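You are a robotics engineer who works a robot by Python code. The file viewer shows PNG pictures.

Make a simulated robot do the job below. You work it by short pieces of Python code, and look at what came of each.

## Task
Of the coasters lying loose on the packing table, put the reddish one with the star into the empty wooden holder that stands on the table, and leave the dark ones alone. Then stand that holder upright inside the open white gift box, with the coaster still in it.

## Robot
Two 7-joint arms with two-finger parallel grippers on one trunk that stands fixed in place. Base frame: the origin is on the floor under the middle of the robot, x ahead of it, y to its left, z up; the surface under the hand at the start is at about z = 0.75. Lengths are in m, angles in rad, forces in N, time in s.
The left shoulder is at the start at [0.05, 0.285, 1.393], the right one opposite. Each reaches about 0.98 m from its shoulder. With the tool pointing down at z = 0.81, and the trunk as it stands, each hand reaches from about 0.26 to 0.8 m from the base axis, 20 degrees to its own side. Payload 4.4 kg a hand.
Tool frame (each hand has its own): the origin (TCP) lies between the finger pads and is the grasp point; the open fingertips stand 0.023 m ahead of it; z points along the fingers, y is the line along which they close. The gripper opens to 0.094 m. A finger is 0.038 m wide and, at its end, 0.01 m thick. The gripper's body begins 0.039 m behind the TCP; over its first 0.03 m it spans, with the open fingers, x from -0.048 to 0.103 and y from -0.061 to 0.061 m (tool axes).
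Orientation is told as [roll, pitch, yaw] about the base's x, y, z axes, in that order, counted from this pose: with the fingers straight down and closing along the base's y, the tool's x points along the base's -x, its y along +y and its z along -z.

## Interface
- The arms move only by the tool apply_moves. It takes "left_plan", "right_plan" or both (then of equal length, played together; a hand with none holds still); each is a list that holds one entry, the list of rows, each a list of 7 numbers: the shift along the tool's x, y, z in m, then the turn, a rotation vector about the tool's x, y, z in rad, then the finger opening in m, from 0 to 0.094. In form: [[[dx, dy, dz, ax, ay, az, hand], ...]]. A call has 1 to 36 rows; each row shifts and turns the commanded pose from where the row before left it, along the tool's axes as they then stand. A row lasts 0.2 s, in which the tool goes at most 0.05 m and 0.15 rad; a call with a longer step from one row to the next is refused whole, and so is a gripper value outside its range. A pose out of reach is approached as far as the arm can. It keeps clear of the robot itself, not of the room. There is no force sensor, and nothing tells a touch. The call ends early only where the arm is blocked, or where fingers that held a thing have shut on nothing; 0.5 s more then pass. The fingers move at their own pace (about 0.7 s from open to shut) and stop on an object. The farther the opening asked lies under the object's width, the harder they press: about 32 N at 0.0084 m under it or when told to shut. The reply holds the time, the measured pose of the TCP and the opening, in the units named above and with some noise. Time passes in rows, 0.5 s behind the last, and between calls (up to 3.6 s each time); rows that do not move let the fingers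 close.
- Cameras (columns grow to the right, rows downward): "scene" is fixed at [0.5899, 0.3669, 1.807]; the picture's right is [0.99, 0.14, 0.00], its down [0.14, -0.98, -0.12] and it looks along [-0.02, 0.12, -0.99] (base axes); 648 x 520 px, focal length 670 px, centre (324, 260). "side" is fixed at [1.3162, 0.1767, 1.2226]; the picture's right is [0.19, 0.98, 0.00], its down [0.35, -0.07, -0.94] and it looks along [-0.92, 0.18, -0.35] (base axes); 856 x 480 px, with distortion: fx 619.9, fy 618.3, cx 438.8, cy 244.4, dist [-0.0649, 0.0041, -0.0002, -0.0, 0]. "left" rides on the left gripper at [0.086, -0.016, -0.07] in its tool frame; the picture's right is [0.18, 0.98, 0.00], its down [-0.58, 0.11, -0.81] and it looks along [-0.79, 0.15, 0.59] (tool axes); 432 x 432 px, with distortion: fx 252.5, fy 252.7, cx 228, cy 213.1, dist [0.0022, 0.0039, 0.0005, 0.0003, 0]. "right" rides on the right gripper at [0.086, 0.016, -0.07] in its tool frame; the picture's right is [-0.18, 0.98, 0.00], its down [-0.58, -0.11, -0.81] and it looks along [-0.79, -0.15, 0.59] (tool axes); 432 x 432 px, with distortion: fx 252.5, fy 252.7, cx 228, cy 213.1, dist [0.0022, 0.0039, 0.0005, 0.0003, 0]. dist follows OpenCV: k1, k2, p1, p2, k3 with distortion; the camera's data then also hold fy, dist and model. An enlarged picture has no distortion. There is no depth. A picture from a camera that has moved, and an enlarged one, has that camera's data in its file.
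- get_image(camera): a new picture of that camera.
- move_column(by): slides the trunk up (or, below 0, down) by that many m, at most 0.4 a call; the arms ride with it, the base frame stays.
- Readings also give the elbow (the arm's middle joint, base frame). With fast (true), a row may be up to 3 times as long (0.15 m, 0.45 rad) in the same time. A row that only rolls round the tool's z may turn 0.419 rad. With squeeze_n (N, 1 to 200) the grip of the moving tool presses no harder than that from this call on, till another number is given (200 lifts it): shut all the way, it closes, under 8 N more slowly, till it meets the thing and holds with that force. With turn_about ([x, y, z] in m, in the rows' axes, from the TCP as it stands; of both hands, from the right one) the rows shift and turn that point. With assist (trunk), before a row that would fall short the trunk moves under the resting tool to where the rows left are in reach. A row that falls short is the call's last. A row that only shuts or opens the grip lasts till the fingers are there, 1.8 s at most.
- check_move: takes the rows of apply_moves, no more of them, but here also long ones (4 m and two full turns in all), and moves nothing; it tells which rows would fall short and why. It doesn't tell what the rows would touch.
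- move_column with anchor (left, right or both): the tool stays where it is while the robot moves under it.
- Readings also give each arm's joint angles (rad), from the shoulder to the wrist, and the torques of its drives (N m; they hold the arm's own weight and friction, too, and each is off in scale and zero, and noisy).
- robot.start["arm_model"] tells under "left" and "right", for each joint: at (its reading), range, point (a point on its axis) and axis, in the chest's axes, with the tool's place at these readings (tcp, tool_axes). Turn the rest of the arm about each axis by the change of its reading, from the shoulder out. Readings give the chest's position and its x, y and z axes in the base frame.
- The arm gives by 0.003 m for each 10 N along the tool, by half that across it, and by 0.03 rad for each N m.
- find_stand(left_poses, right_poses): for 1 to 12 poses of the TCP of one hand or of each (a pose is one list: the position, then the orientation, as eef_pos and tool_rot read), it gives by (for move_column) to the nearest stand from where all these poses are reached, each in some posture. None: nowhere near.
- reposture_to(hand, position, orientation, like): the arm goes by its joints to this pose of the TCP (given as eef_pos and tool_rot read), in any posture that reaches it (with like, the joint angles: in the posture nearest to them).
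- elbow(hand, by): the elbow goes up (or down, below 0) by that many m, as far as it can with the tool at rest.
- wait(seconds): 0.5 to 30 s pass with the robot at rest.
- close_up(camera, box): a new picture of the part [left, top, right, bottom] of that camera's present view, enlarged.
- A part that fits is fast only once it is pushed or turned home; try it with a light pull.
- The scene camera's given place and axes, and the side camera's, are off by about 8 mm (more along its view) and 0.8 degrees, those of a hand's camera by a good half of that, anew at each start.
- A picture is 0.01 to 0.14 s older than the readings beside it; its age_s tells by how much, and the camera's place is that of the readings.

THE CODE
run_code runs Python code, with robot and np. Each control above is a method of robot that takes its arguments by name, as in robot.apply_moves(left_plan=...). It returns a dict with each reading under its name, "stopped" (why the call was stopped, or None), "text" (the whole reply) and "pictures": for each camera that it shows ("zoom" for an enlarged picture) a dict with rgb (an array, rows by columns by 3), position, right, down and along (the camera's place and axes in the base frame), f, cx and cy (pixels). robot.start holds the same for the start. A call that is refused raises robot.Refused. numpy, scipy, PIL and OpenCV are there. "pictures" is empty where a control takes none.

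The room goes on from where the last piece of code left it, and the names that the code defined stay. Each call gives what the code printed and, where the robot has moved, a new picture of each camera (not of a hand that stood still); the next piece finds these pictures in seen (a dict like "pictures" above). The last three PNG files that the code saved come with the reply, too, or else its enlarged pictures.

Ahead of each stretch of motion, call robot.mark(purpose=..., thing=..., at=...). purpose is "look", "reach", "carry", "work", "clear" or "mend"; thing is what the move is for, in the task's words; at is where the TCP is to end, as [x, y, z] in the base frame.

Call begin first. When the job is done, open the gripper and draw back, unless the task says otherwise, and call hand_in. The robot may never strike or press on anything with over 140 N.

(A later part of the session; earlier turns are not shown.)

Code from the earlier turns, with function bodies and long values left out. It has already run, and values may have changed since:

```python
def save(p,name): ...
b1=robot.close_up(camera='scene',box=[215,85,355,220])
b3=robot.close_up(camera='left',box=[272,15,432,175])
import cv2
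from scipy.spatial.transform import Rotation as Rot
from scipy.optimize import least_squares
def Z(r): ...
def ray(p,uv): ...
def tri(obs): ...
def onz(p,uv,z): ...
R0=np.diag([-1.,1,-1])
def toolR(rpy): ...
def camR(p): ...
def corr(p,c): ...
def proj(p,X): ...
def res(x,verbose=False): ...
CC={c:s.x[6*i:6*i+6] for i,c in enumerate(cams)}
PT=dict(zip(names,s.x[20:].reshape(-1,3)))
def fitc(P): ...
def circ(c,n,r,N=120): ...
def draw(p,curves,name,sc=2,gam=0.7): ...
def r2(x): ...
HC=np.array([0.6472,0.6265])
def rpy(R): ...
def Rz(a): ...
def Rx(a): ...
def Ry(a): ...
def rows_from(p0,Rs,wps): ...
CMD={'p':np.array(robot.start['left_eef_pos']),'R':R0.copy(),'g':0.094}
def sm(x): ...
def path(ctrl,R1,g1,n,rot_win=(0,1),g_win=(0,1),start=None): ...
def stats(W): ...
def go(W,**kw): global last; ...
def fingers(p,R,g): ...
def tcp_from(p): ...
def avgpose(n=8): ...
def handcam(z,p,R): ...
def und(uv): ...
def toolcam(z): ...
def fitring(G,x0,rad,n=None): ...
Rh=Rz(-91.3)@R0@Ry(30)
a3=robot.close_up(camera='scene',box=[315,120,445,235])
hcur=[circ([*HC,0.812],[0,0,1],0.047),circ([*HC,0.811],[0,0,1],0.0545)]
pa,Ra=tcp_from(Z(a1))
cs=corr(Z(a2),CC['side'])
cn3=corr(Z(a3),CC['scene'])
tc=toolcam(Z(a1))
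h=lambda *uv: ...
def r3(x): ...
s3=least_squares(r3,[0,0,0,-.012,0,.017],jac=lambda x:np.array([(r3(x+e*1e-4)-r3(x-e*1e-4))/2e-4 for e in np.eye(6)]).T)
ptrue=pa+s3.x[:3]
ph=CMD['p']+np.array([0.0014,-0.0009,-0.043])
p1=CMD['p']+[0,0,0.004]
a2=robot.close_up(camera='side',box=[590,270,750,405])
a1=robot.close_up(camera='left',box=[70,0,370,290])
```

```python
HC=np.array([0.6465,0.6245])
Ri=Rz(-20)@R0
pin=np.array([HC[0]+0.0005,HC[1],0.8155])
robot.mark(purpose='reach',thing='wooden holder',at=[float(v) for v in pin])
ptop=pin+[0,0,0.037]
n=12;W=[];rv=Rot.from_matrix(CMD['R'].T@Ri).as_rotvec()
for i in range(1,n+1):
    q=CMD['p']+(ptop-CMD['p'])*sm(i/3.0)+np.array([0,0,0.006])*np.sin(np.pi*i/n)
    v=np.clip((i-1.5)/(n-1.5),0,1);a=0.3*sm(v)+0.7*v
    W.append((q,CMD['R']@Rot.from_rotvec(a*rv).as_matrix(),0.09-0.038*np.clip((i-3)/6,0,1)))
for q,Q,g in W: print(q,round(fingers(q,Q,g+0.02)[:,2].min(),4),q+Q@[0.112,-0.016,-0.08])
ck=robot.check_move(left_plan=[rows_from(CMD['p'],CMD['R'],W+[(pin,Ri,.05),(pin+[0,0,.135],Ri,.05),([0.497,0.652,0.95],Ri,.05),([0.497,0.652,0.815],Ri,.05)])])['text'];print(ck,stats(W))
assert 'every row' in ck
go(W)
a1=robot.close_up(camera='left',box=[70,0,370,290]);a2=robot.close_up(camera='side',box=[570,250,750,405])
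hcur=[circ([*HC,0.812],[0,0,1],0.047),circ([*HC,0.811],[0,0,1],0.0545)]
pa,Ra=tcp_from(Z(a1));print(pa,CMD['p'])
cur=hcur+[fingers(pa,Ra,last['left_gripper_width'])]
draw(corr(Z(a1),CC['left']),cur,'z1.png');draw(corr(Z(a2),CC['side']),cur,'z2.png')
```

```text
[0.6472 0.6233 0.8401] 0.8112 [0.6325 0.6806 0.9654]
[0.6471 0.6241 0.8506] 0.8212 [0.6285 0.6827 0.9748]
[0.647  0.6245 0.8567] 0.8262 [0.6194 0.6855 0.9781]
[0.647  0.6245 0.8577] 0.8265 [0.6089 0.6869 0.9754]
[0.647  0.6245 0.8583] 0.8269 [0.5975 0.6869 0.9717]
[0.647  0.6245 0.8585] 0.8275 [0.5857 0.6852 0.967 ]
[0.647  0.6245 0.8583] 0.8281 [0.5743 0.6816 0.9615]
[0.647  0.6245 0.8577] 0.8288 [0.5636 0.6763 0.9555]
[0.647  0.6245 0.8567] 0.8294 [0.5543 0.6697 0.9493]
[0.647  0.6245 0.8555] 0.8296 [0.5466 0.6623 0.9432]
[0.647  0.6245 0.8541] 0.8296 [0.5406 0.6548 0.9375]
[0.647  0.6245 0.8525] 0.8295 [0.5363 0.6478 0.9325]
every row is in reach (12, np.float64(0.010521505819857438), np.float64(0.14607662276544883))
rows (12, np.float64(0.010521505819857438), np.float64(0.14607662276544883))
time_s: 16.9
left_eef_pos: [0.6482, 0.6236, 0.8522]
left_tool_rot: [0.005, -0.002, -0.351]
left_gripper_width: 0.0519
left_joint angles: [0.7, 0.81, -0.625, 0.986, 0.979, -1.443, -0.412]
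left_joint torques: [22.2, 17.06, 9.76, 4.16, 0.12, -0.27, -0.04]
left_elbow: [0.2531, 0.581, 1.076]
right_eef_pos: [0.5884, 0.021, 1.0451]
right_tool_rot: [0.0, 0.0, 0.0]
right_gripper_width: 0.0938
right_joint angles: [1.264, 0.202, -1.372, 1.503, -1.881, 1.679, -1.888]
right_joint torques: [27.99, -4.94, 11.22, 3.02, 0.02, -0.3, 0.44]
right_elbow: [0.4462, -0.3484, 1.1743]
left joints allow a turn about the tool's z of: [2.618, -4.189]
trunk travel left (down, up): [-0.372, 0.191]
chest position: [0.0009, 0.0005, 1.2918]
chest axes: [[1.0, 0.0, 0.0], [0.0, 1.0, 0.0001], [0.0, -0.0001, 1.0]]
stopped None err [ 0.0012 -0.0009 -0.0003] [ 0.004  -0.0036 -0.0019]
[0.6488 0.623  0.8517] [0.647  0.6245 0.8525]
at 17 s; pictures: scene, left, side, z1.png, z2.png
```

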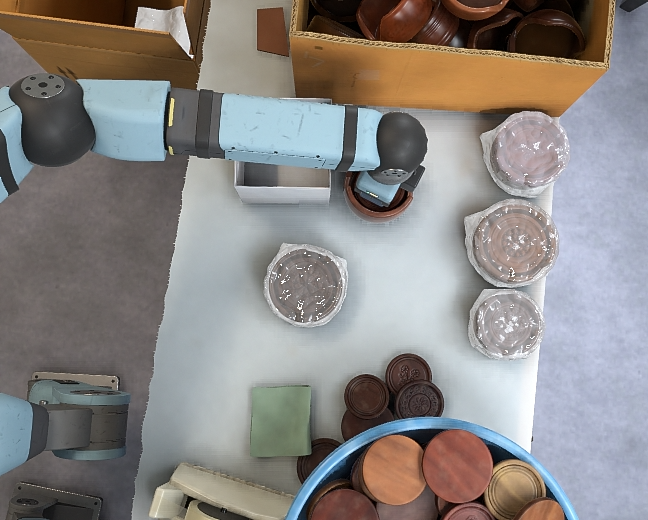

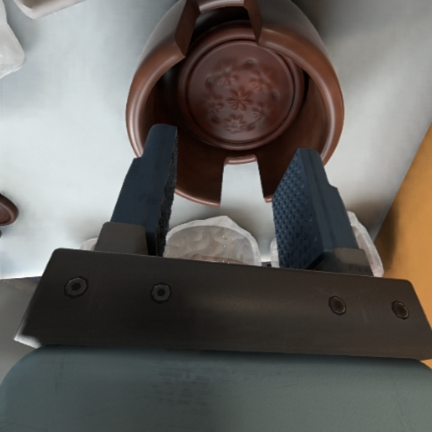

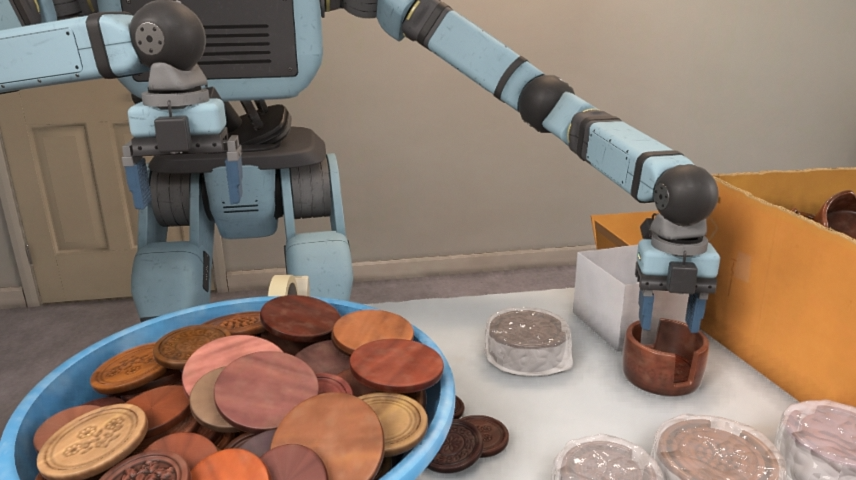

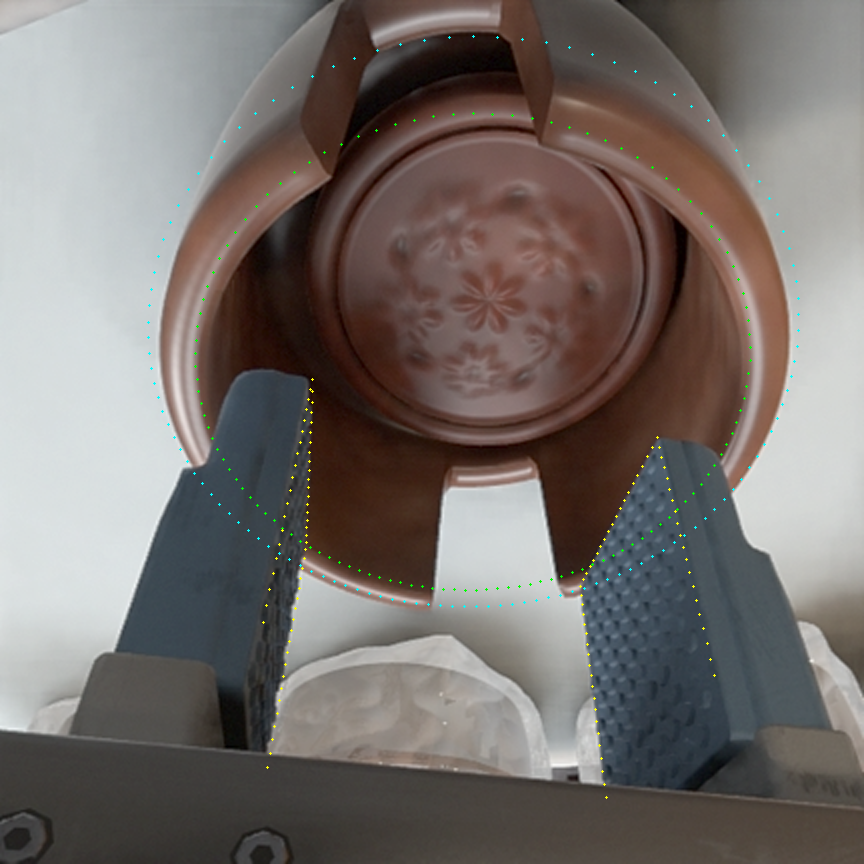

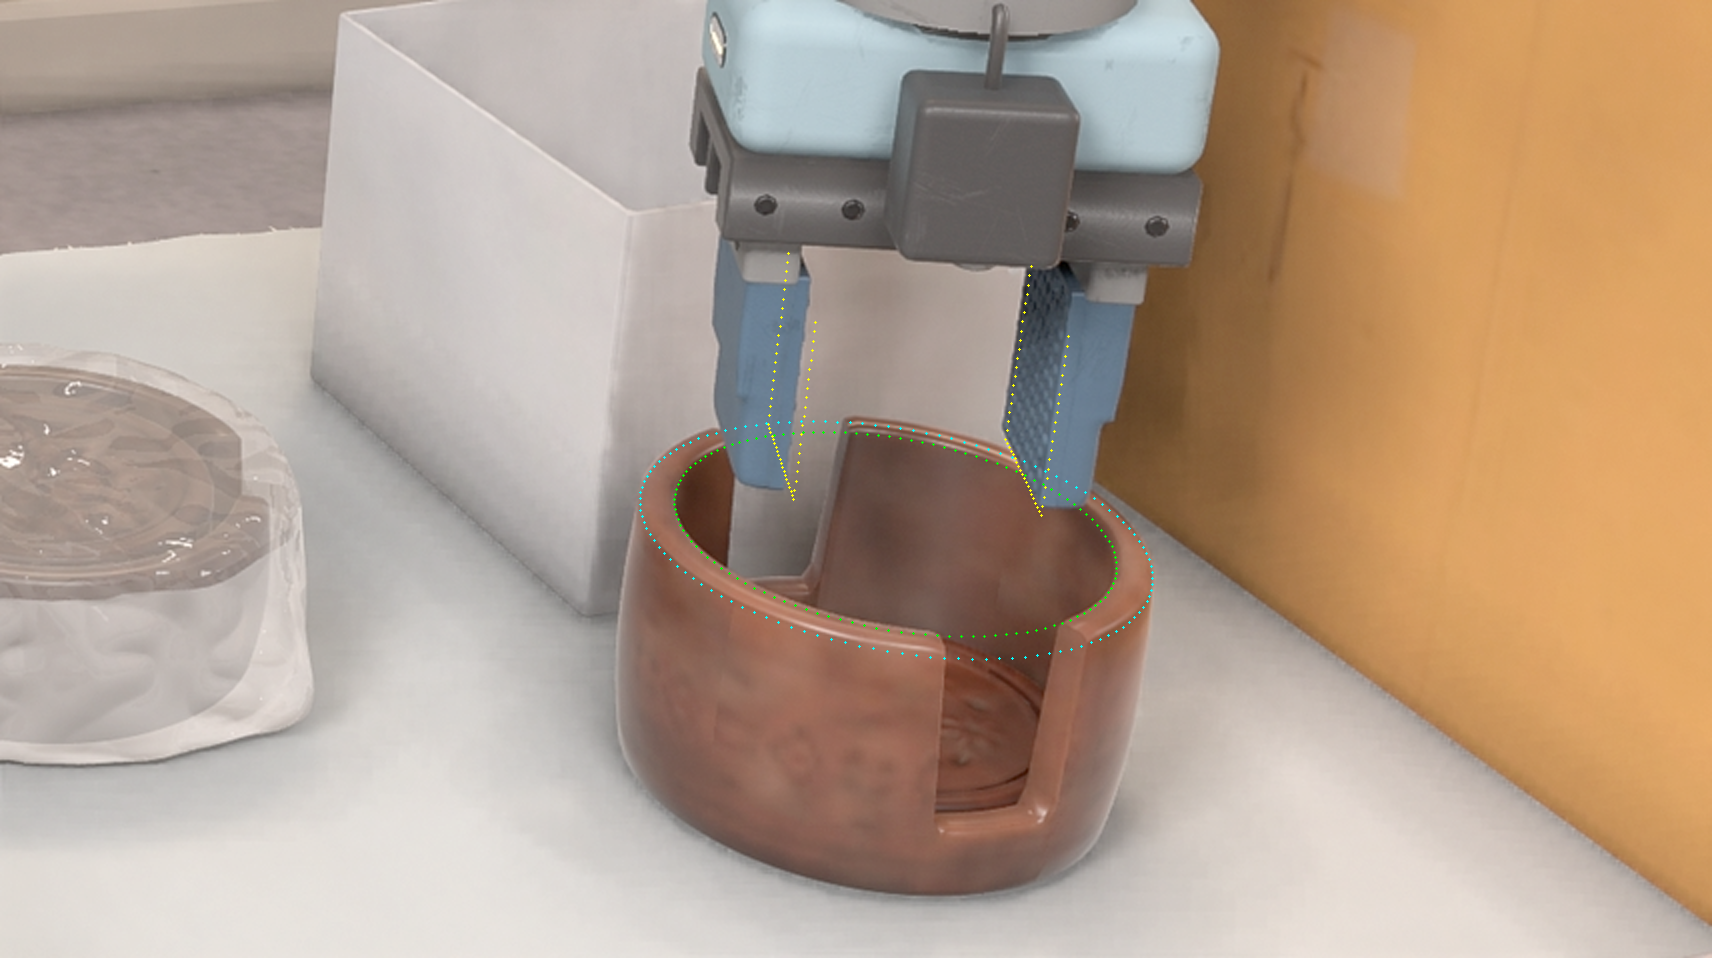

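```python
tc=toolcam(Z(a1))
def onx(p,uv,x):
    o,d=ray(p,uv);return o+d*(x-o[0])/d[0]
for u in[(307,377),(236,378),(207,463),(186,467),(117,652),(660,438),(718,453),(746,546),(768,552),(830,728)]: print(u,onx(tc,h(*u),0.018))
f=fitring([(tc,[h(*u) for u in[(332,177),(197,360),(540,143),(746,345),(432,593),(562,585)]])],[0,0,.04],0.047,[0,0,1]);print(f)
f2_=fitring([(tc,[h(*u) for u in[(300,122),(160,345),(553,77),(790,335)]])],[0,0,.04],0.0545,[0,0,1]);print(f2_)
print('holder minus tcp',Ri@f[0])
```

```text
(307, 377) [ 0.018  -0.0268  0.0233]
(236, 378) [ 0.018  -0.0361  0.0205]
(207, 463) [ 0.018  -0.0364  0.0029]
(186, 467) [ 0.018  -0.0386  0.0017]
(117, 652) [ 0.018  -0.0392 -0.0258]
(660, 438) [0.018  0.0265 0.023 ]
(718, 453) [0.018  0.0357 0.0217]
(746, 546) [0.018  0.0356 0.0023]
(768, 552) [0.018  0.0387 0.0017]
(830, 728) [ 0.018   0.0391 -0.0256]
(array([0.0002, 0.001 , 0.0393]), array([ 1.8674, -1.8458, -0.6064, -0.4639,  1.619 , -0.0218]))
(array([-0.0009,  0.0015,  0.0419]), array([ 0.9241, -0.4813, -0.7784,  0.3228]))
holder minus tcp [ 0.0001  0.001  -0.0393]
at 17 s; pictures: none, as the robot has not moved
```

```python
pin=CMD['p']+np.array([0.0006,0.001,-0.0345])
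robot.mark(purpose='reach',thing='wooden holder',at=[float(v) for v in pin])
go(path([pin+[0,0,0.02],pin],Ri,0.058,5)+[(pin,Ri,0.064),(pin,Ri,0.077)],squeeze_n=30)
a1=robot.close_up(camera='left',box=[60,0,400,300]);a2=robot.close_up(camera='side',box=[570,250,750,405])
draw(Z(a1),[],'z1.png');draw(corr(Z(a2),CC['side']),hcur,'z2.png')
gripimg=Z(a1)
```

```text
rows (7, np.float64(0.009391627846250269), np.float64(5.560633830546152e-17))
time_s: 23.2
left_eef_pos: [0.6497, 0.6249, 0.8187]
left_tool_rot: [0.001, -0.001, -0.349]
left_gripper_width: 0.0687
left_joint angles: [0.7, 0.766, -0.632, 0.894, 0.965, -1.386, -0.454]
left_joint torques: [21.87, 16.25, 8.82, 4.08, 0.18, -0.23, -0.05]
left_elbow: [0.2605, 0.5685, 1.0672]
right_eef_pos: [0.5884, 0.021, 1.0451]
right_tool_rot: [0.0, 0.0, 0.0]
right_gripper_width: 0.0938
right_joint angles: [1.264, 0.202, -1.372, 1.503, -1.881, 1.679, -1.888]
right_joint torques: [28.44, -3.33, 11.5, 2.37, -0.03, -0.34, 0.13]
right_elbow: [0.4462, -0.3484, 1.1743]
left joints allow a turn about the tool's z of: [2.618, -4.189]
trunk travel left (down, up): [-0.372, 0.191]
chest position: [0.0009, 0.0006, 1.2918]
chest axes: [[1.0, 0.0, 0.0], [0.0, 1.0, 0.0], [0.0, 0.0, 1.0]]
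stopped None err [ 0.0021 -0.0006  0.0007] [ 0.0006 -0.0013  0.0001]
at 24 s; pictures: scene, left, side, z1.png, z2.png
```

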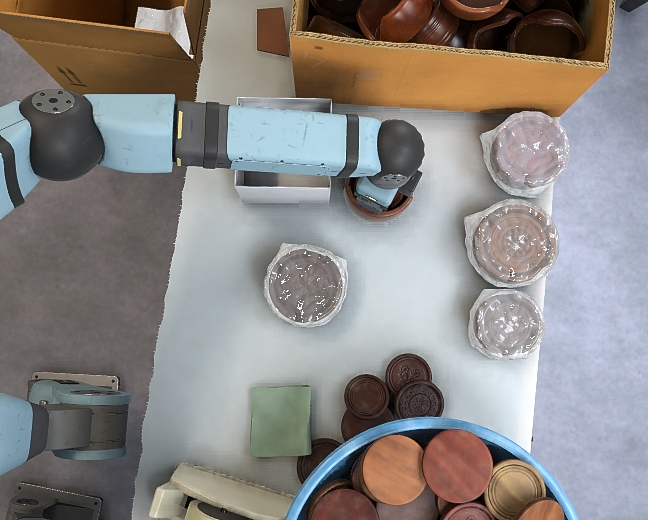

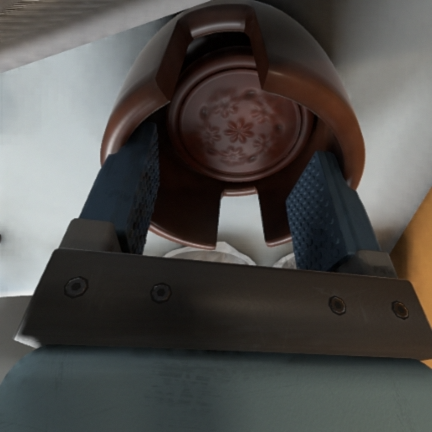

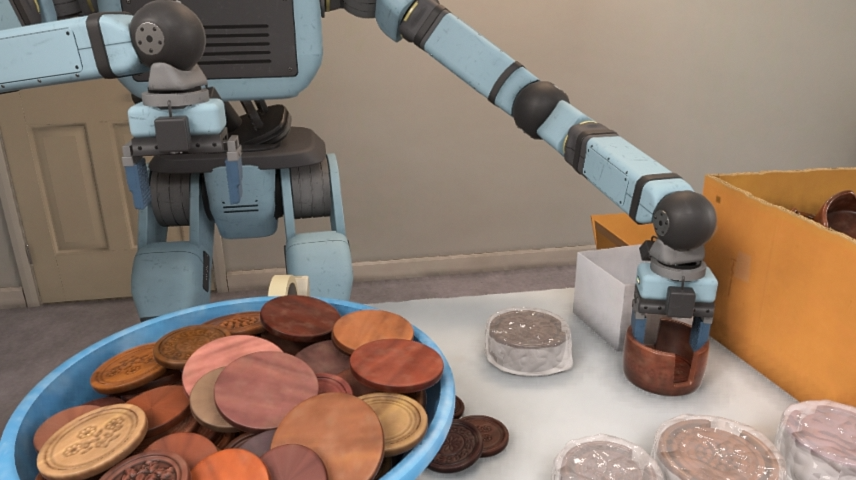

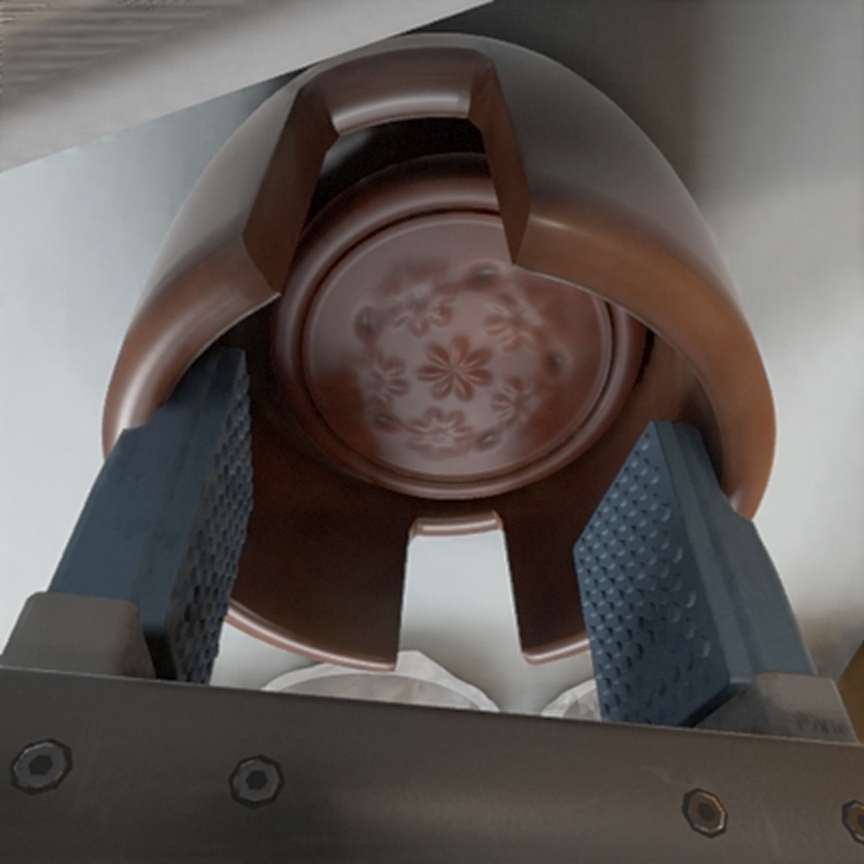

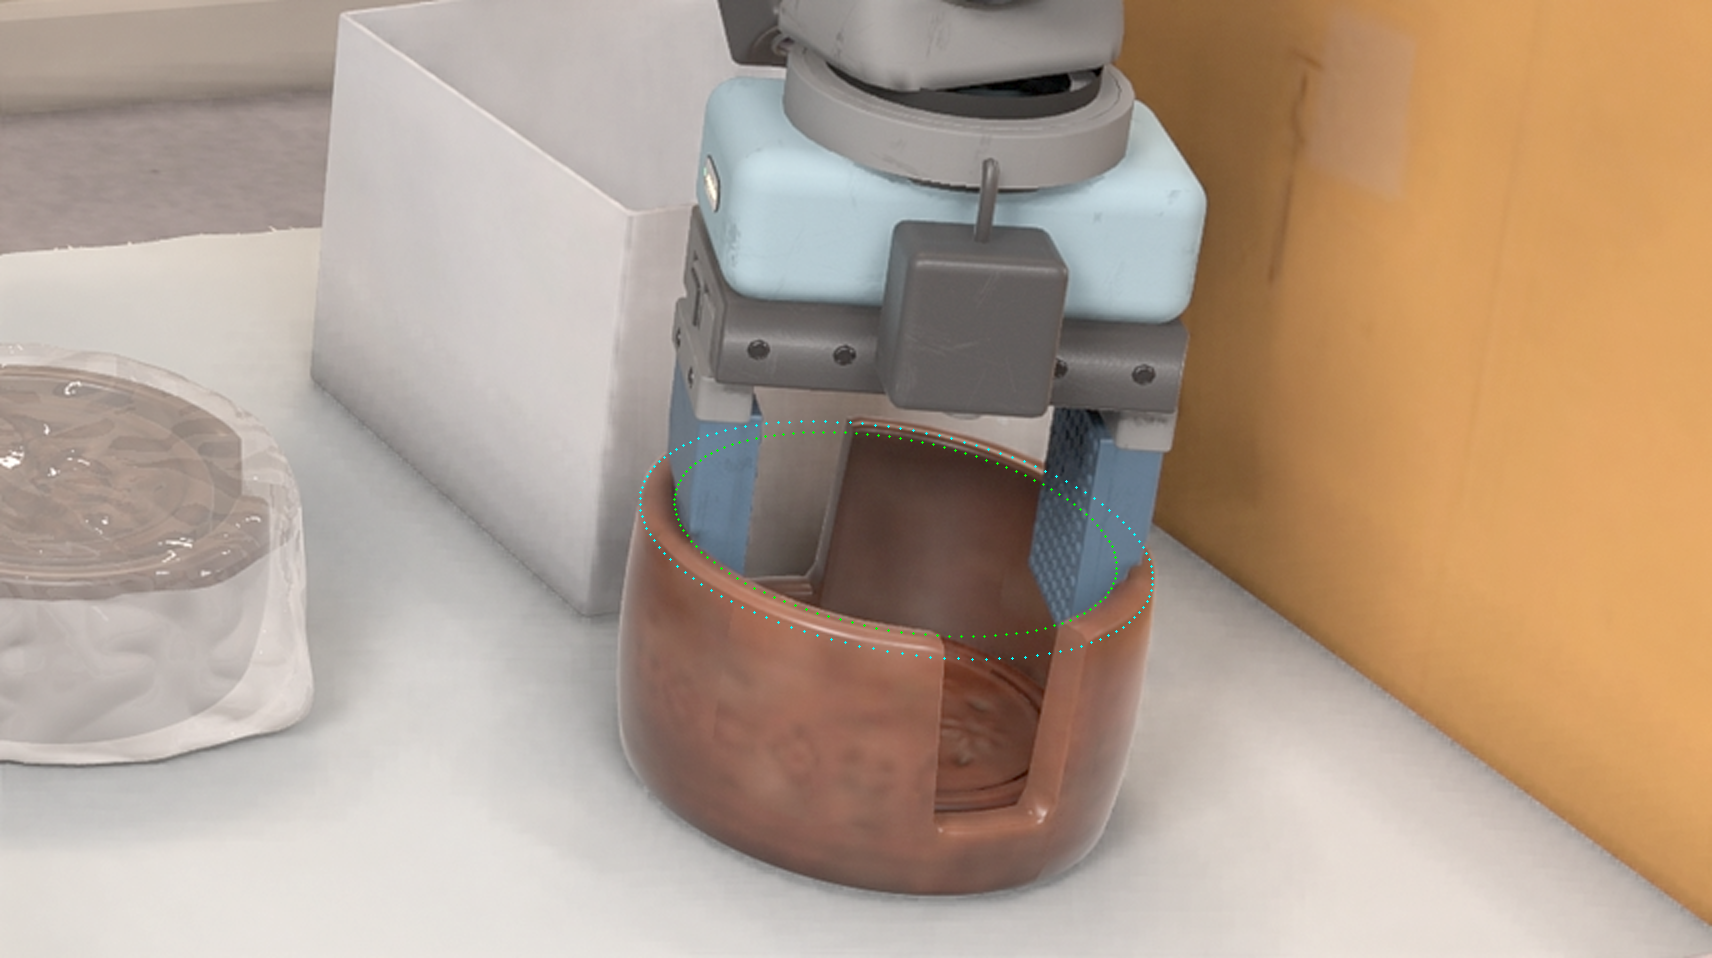

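```python
BC=(PT['A']+PT['B']+PT['C']+PT['D'])[:2]/4;print(BC)
pbox=np.array([BC[0]+0.0005,BC[1]+0.0005,pin[2]+0.002])
robot.mark(purpose='carry',thing='wooden holder with the coaster',at=[float(v) for v in pbox])
go(path([pin+[0,0,0.018]],Ri,0.077,3))
a1=robot.close_up(camera='left',box=[60,0,400,300]);a2=robot.close_up(camera='side',box=[570,250,750,405])
def slip(a,b,pts=((139,146),(257,131),(198,333),(264,330),(227,185),(168,65))):
    g=lambda p:cv2.cvtColor(np.asarray(p['rgb']).astype(np.uint8),cv2.COLOR_RGB2GRAY)
    A,B=g(a),g(b);out=[]
    for u,v in pts:
        m=cv2.matchTemplate(B[v-40:v+41,u-40:u+41],A[v-18:v+19,u-18:u+19],cv2.TM_CCOEFF_NORMED);_,s,_,l=cv2.minMaxLoc(m);out.append((l[0]-22,l[1]-22,round(s,2)))
    return out
print(slip(gripimg,Z(a1)))
draw(Z(a1),[],'z1.png');draw(corr(Z(a2),CC['side']),hcur,'z2.png',sc=1)
```

```text
[0.4967 0.6523]
rows (3, np.float64(0.008000000000000005), np.float64(0.0))
time_s: 25.2
left_eef_pos: [0.6505, 0.6258, 0.8377]
left_tool_rot: [0.001, -0.001, -0.349]
left_gripper_width: 0.0687
left_joint angles: [0.703, 0.787, -0.625, 0.935, 0.97, -1.419, -0.438]
left_joint torques: [23.51, 16.65, 9.4, 4.18, 0.15, -0.28, -0.1]
left_elbow: [0.2599, 0.5743, 1.0711]
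right_eef_pos: [0.5886, 0.0212, 1.045]
right_tool_rot: [0.0, 0.0, 0.0]
right_gripper_width: 0.0938
right_joint angles: [1.264, 0.202, -1.372, 1.503, -1.881, 1.679, -1.888]
right_joint torques: [29.19, -3.95, 10.06, 2.73, -0.01, -0.14, 0.08]
right_elbow: [0.4462, -0.3484, 1.1743]
left joints allow a turn about the tool's z of: [2.618, -4.189]
trunk travel left (down, up): [-0.372, 0.191]
chest position: [0.0012, 0.0008, 1.2918]
chest axes: [[1.0, 0.0, -0.0003], [0.0, 1.0, -0.0002], [0.0003, 0.0002, 1.0]]
stopped None err [0.0029 0.0003 0.0017] [ 0.0006 -0.0013  0.0001]
[(0, 0, 0.99), (0, 0, 1.0), (0, 0, 0.81), (0, 0, 0.81), (0, 0, 1.0), (0, 0, 1.0)]
at 26 s; pictures: scene, left, side, z1.png, z2.png
```

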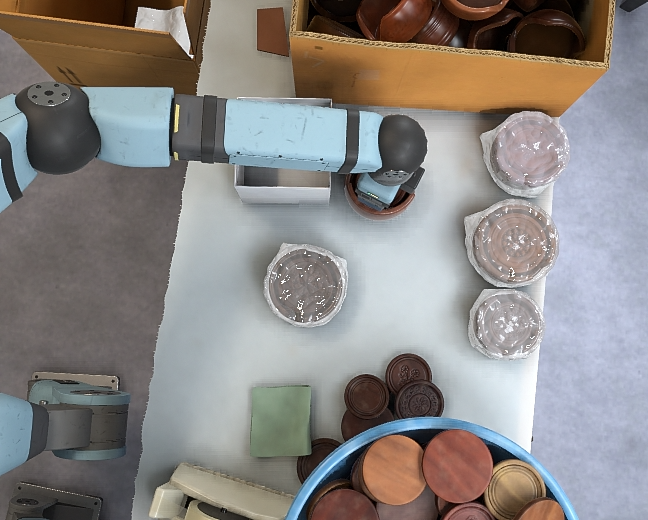

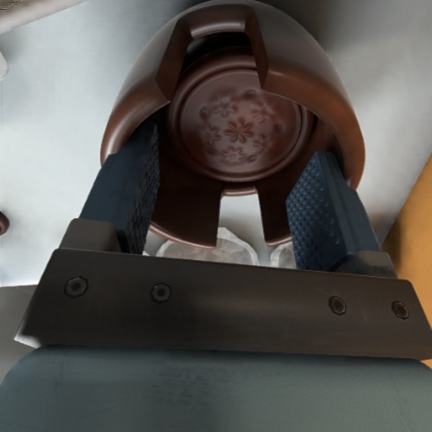

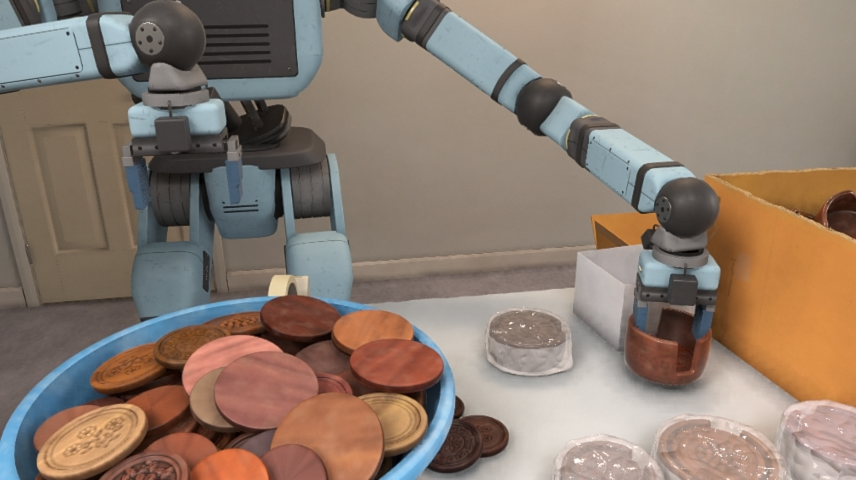

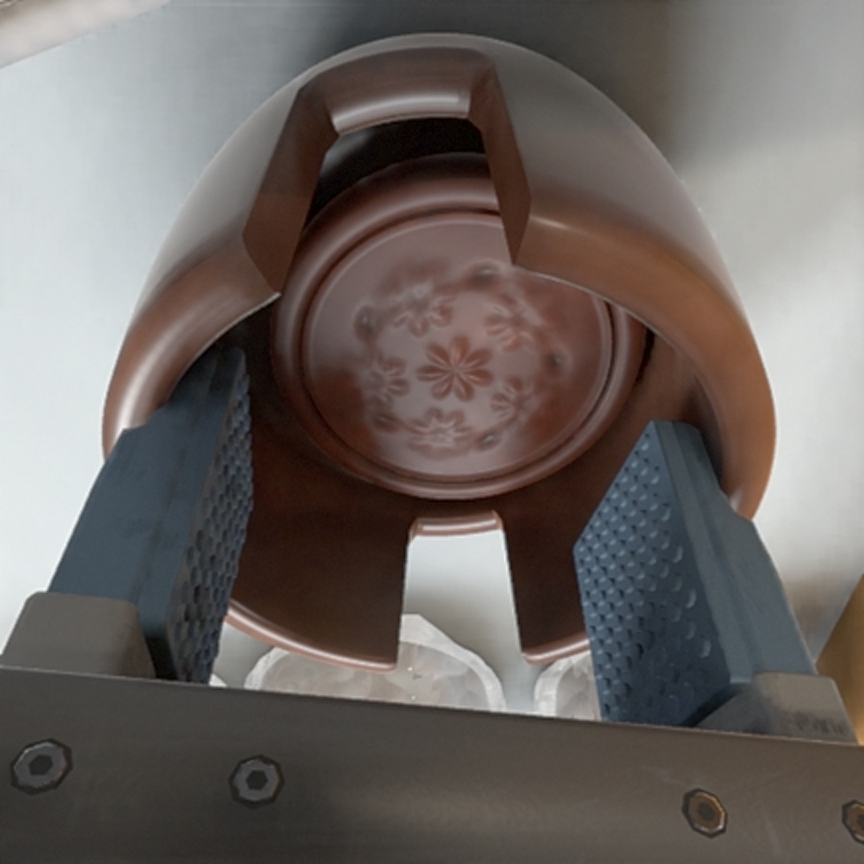

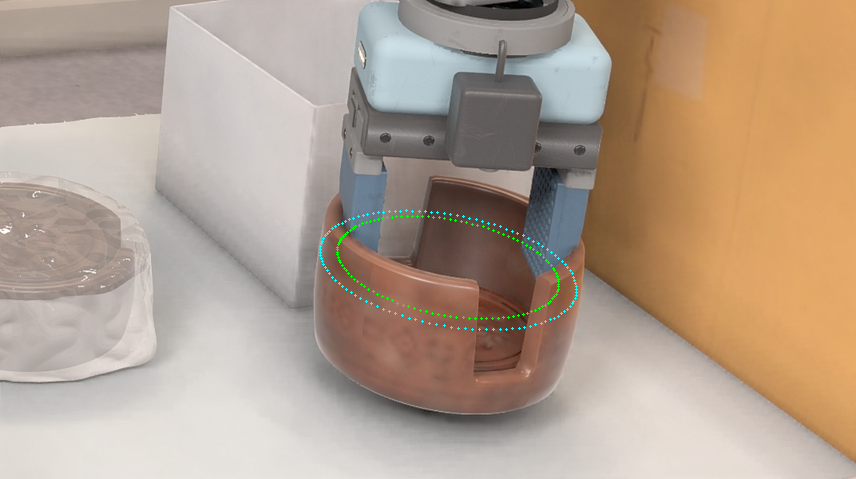

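```python
pab=np.array([pbox[0],pbox[1],0.940])
c0=CMD['p']
W=path([[c0[0],c0[1],0.95],[c0[0]+0.005,c0[1],0.985],[pab[0]+0.02,pab[1],0.975],pab],Ri,0.077,12)
for q,Q,g in W: print(q,'bottom',round(q[2]-0.068,3),'near edge',round(q[0]-0.057,3))
assert all((q[2]-0.068>0.87) or (q[0]-0.057>0.576) for q,Q,g in W)
ck=robot.check_move(left_plan=[rows_from(CMD['p'],CMD['R'],W)])['text'];print(ck);assert 'every row' in ck
go(W)
a1=robot.close_up(camera='left',box=[60,0,400,300]);print(slip(gripimg,Z(a1)))
a1=robot.close_up(camera='left',box=[0,0,432,432]);a2=robot.close_up(camera='side',box=[555,180,735,310]);a3=robot.close_up(camera='scene',box=[205,60,355,215])
bt=[PT[k] for k in 'ABCDA'];boxc=np.concatenate([np.linspace(bt[i],bt[i+1],30) for i in range(4)])
hc=np.array([*HC,0.75])+[0,0.0003,0]+CMD['p']-pin
cur=[boxc,circ(hc+[0,0,.061],[0,0,1],.0545),circ(hc+[0,0,.002],[0,0,1],.054)]
print(hc,BC)
draw(corr(Z(a1),CC['left']),cur,'z1.png');draw(corr(Z(a2),CC['side']),cur,'z2.png');draw(corr(Z(a3),CC['scene']),cur,'z3.png')
```

```text
[0.6476 0.6255 0.8453] bottom 0.777 near edge 0.591
[0.6476 0.6255 0.8614] bottom 0.793 near edge 0.591
[0.6472 0.6257 0.883 ] bottom 0.815 near edge 0.59
[0.6449 0.6262 0.9085] bottom 0.841 near edge 0.588
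[0.637  0.628  0.9356] bottom 0.868 near edge 0.58
[0.6173 0.6321 0.9569] bottom 0.889 near edge 0.56
[0.5897 0.6375 0.966 ] bottom 0.898 near edge 0.533
[0.5619 0.6428 0.9665] bottom 0.898 near edge 0.505
[0.537  0.6473 0.9623] bottom 0.894 near edge 0.48
[0.5169 0.6506 0.9553] bottom 0.887 near edge 0.46
[0.5033 0.6524 0.947 ] bottom 0.879 near edge 0.446
[0.4972 0.6528 0.94  ] bottom 0.872 near edge 0.44
every row is in reach
rows (12, np.float64(0.029540932854572367), np.float64(0.0))
time_s: 30.7
left_eef_pos: [0.5005, 0.6522, 0.9407]
left_tool_rot: [-0.001, -0.001, -0.35]
left_gripper_width: 0.0688
left_joint angles: [0.276, 1.253, -0.435, 1.56, 1.264, -1.429, -0.227]
left_joint torques: [14.05, 25.1, 13.28, 1.48, 0.19, -0.34, -0.04]
left_elbow: [0.1076, 0.6839, 1.1666]
right_eef_pos: [0.5885, 0.0213, 1.045]
right_tool_rot: [0.0, 0.0, 0.0]
right_gripper_width: 0.0938
right_joint angles: [1.262, 0.202, -1.372, 1.503, -1.883, 1.679, -1.888]
right_joint torques: [29.29, -3.77, 11.48, 2.19, 0.11, -0.29, 0.24]
right_elbow: [0.4462, -0.3484, 1.1743]
left joints allow a turn about the tool's z of: [2.793, -3.665]
trunk travel left (down, up): [-0.372, 0.191]
chest position: [0.0007, -0.0003, 1.2941]
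chest axes: [[1.0, 0.0, -0.0001], [0.0, 1.0, -0.0003], [0.0001, 0.0003, 1.0]]
stopped None err [ 0.0033 -0.0006  0.0007] [-0.0013 -0.0006 -0.0009]
[(1, 0, 0.79), (-1, 0, 0.77), (0, 0, 0.71), (0, 0, 0.78), (0, 0, 0.94), (0, 1, 0.84)]
[0.4961 0.6521 0.872 ] [0.4967 0.6523]
at 32 s; pictures: scene, left, side, z1.png, z2.png, z3.png
```

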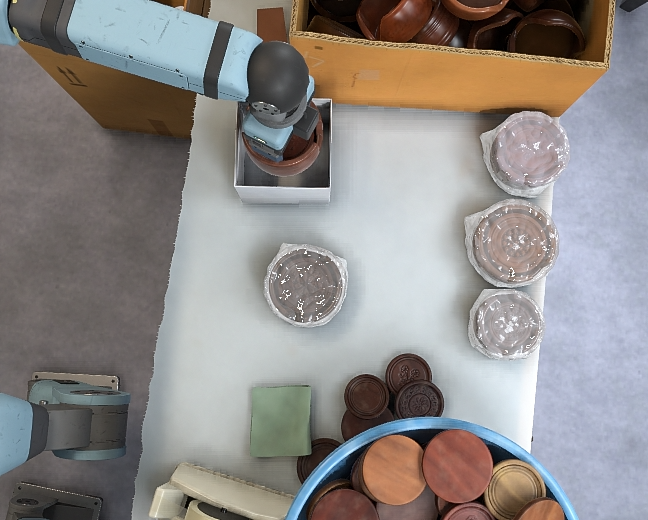

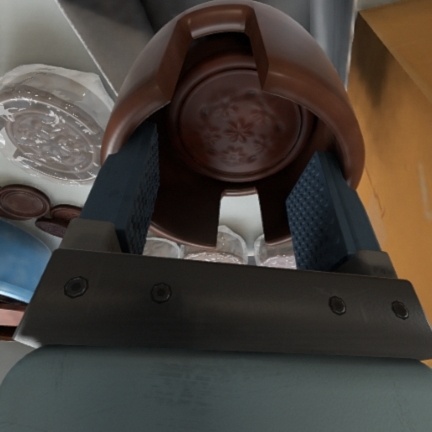

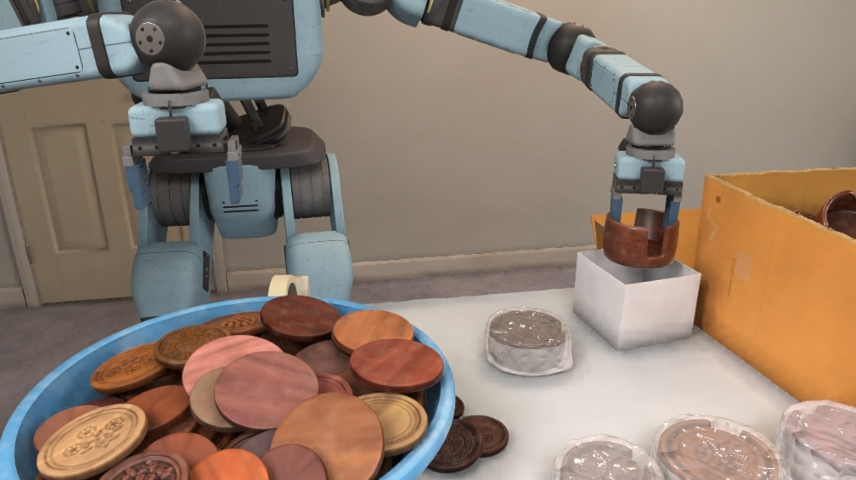

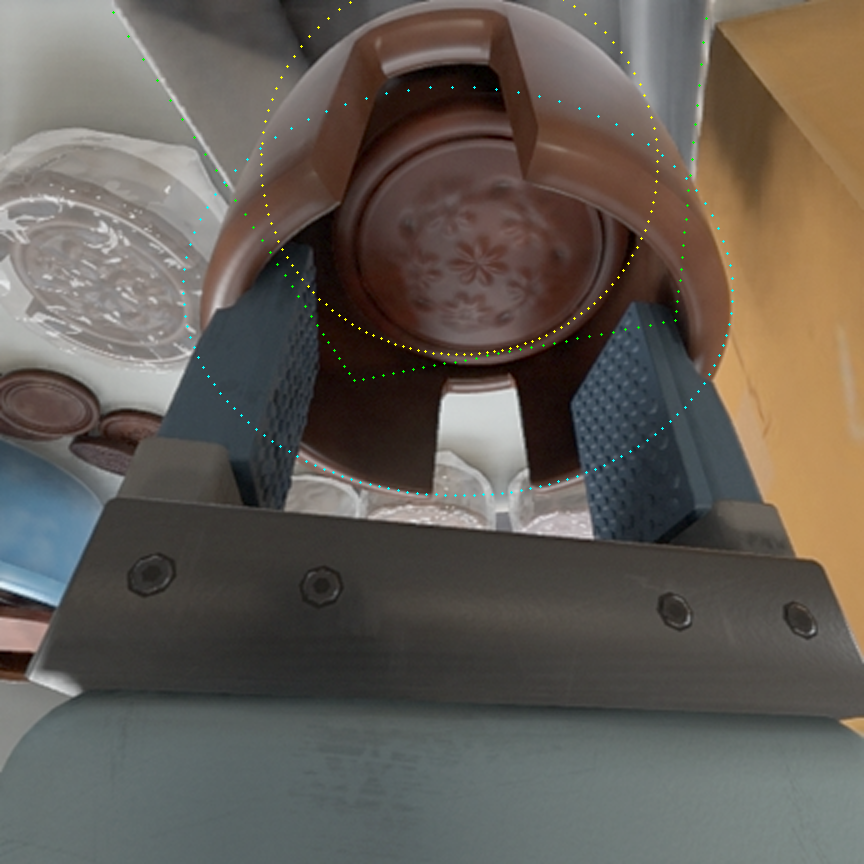

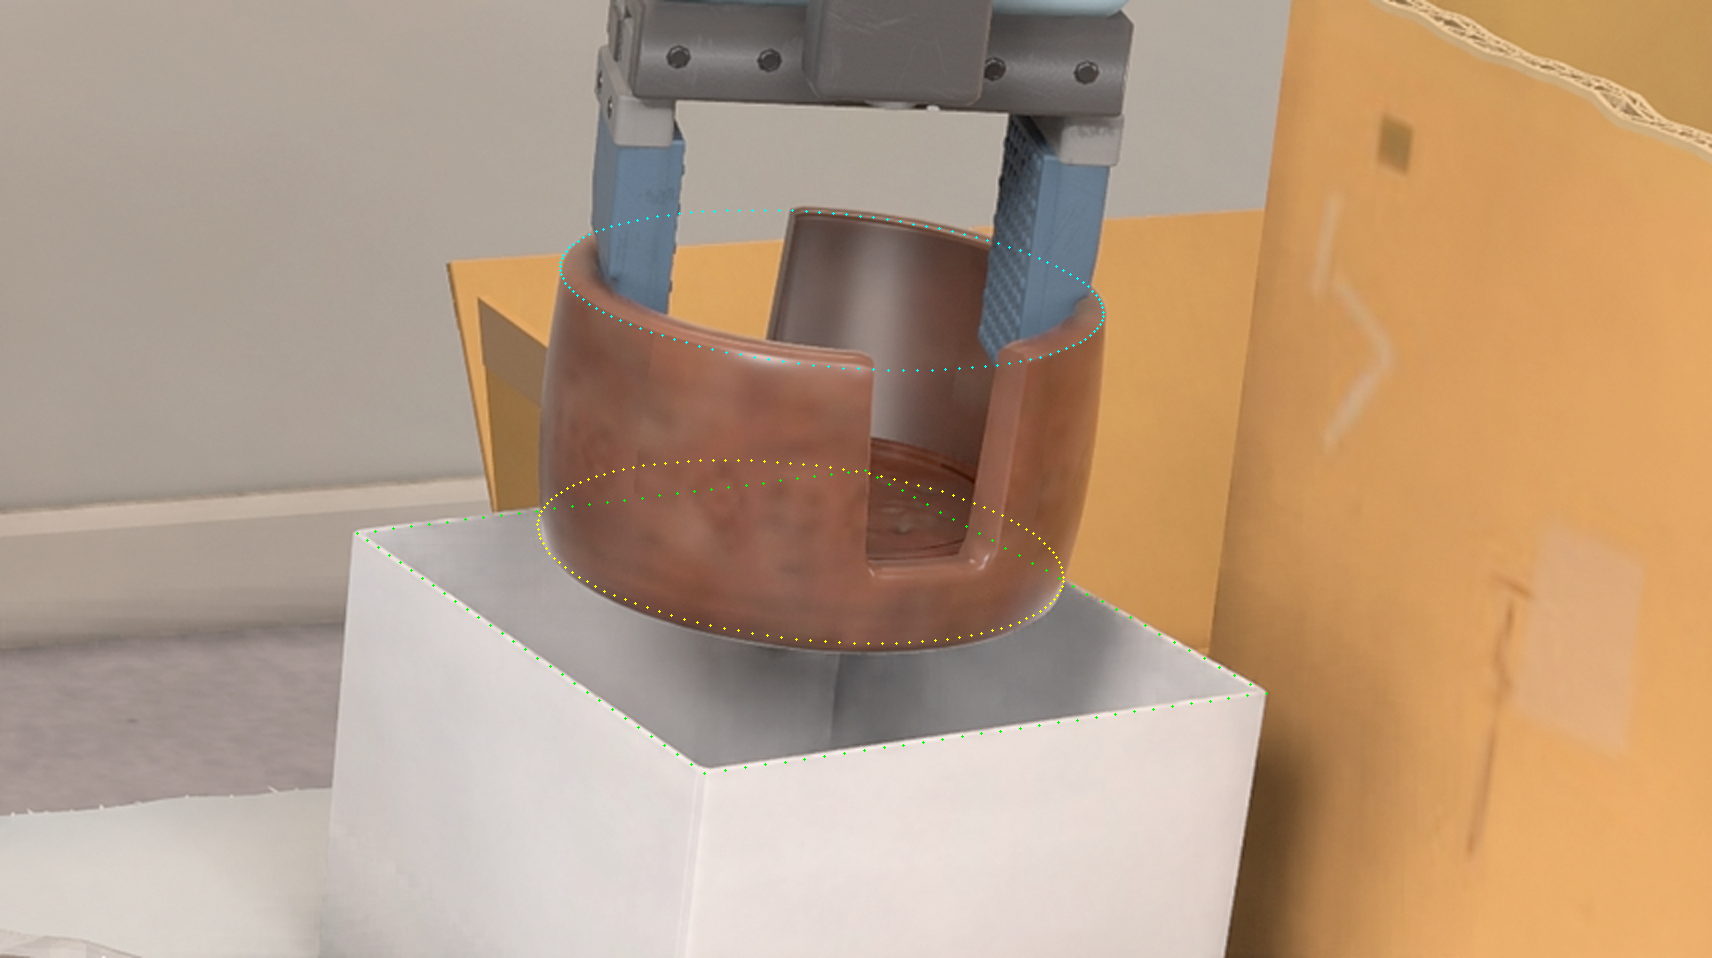

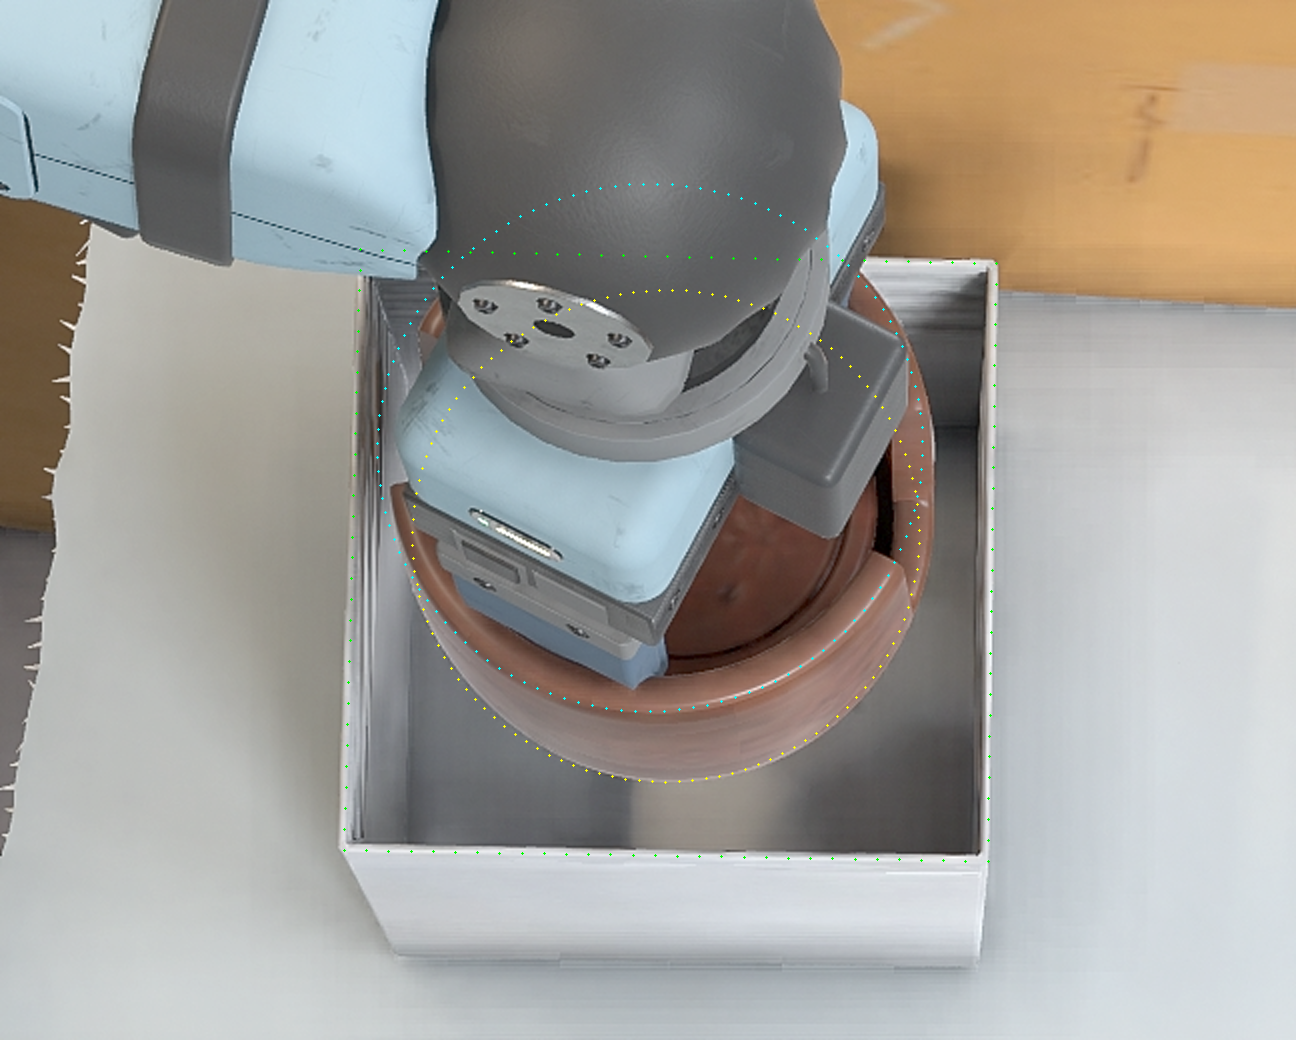

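```python
fl=tri([(corr(Z(b1),CC['scene']),(494,149)),(corr(Z(b3),CC['left']),(241,301))]);print('inner floor corner',fl)
zf=float(np.clip(fl[0][2]-0.7508,0.001,0.006))
pbox=np.array([CMD['p'][0]-0.001,CMD['p'][1],pin[2]+zf-0.0007])
robot.mark(purpose='carry',thing='wooden holder with the coaster',at=[float(v) for v in pbox])
c0=CMD['p'].copy()
W=[(c0+(pbox-c0)*np.array([min(1,4*e),1,e]),Ri,0.077) for e in (0.06,0.18,0.34,0.51,0.67,0.80,0.89,0.95,0.98,1.0)]
go(W)
a1=robot.close_up(camera='left',box=[60,0,400,300]);print(slip(gripimg,Z(a1)))
a2=robot.close_up(camera='side',box=[555,215,735,360]);a3=robot.close_up(camera='scene',box=[205,60,355,215])
draw(corr(Z(a2),CC['side']),[boxc],'z2.png',sc=1);draw(corr(Z(a3),CC['scene']),[boxc],'z3.png',sc=1)
```

```text
inner floor corner (array([0.556 , 0.7243, 0.7546]), [np.float64(0.0007008138891775187), np.float64(0.00070081388917773)])
rows (10, np.float64(0.020206920058252528), np.float64(0.0))
time_s: 34.5
left_eef_pos: [0.4986, 0.651, 0.8223]
left_tool_rot: [-0.002, 0.002, -0.349]
left_gripper_width: 0.0688
left_joint angles: [0.25, 1.098, -0.506, 1.386, 1.145, -1.288, -0.295]
left_joint torques: [12.88, 23.93, 10.67, 2.36, 0.04, -0.28, 0.0]
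left_elbow: [0.1159, 0.6556, 1.1057]
right_eef_pos: [0.5883, 0.0209, 1.0452]
right_tool_rot: [0.0, 0.0, 0.0]
right_gripper_width: 0.0938
right_joint angles: [1.264, 0.202, -1.374, 1.503, -1.883, 1.677, -1.888]
right_joint torques: [27.49, -5.37, 10.76, 1.91, 0.08, -0.21, 0.19]
right_elbow: [0.447, -0.351, 1.171]
left joints allow a turn about the tool's z of: [2.618, -4.712]
trunk travel left (down, up): [-0.372, 0.191]
chest position: [0.0005, -0.0008, 1.2941]
chest axes: [[1.0, 0.0, 0.0001], [0.0, 1.0, 0.0002], [-0.0001, -0.0002, 1.0]]
stopped None err [ 0.0024 -0.0018  0.0012] [-0.0012  0.0026  0.0001]
[(1, -1, 0.37), (-18, 19, 0.36), (9, 14, 0.66), (-9, 1, 0.68), (9, 12, 0.33), (21, 8, 0.56)]
at 35 s; pictures: scene, left, side, z2.png, z3.png
```

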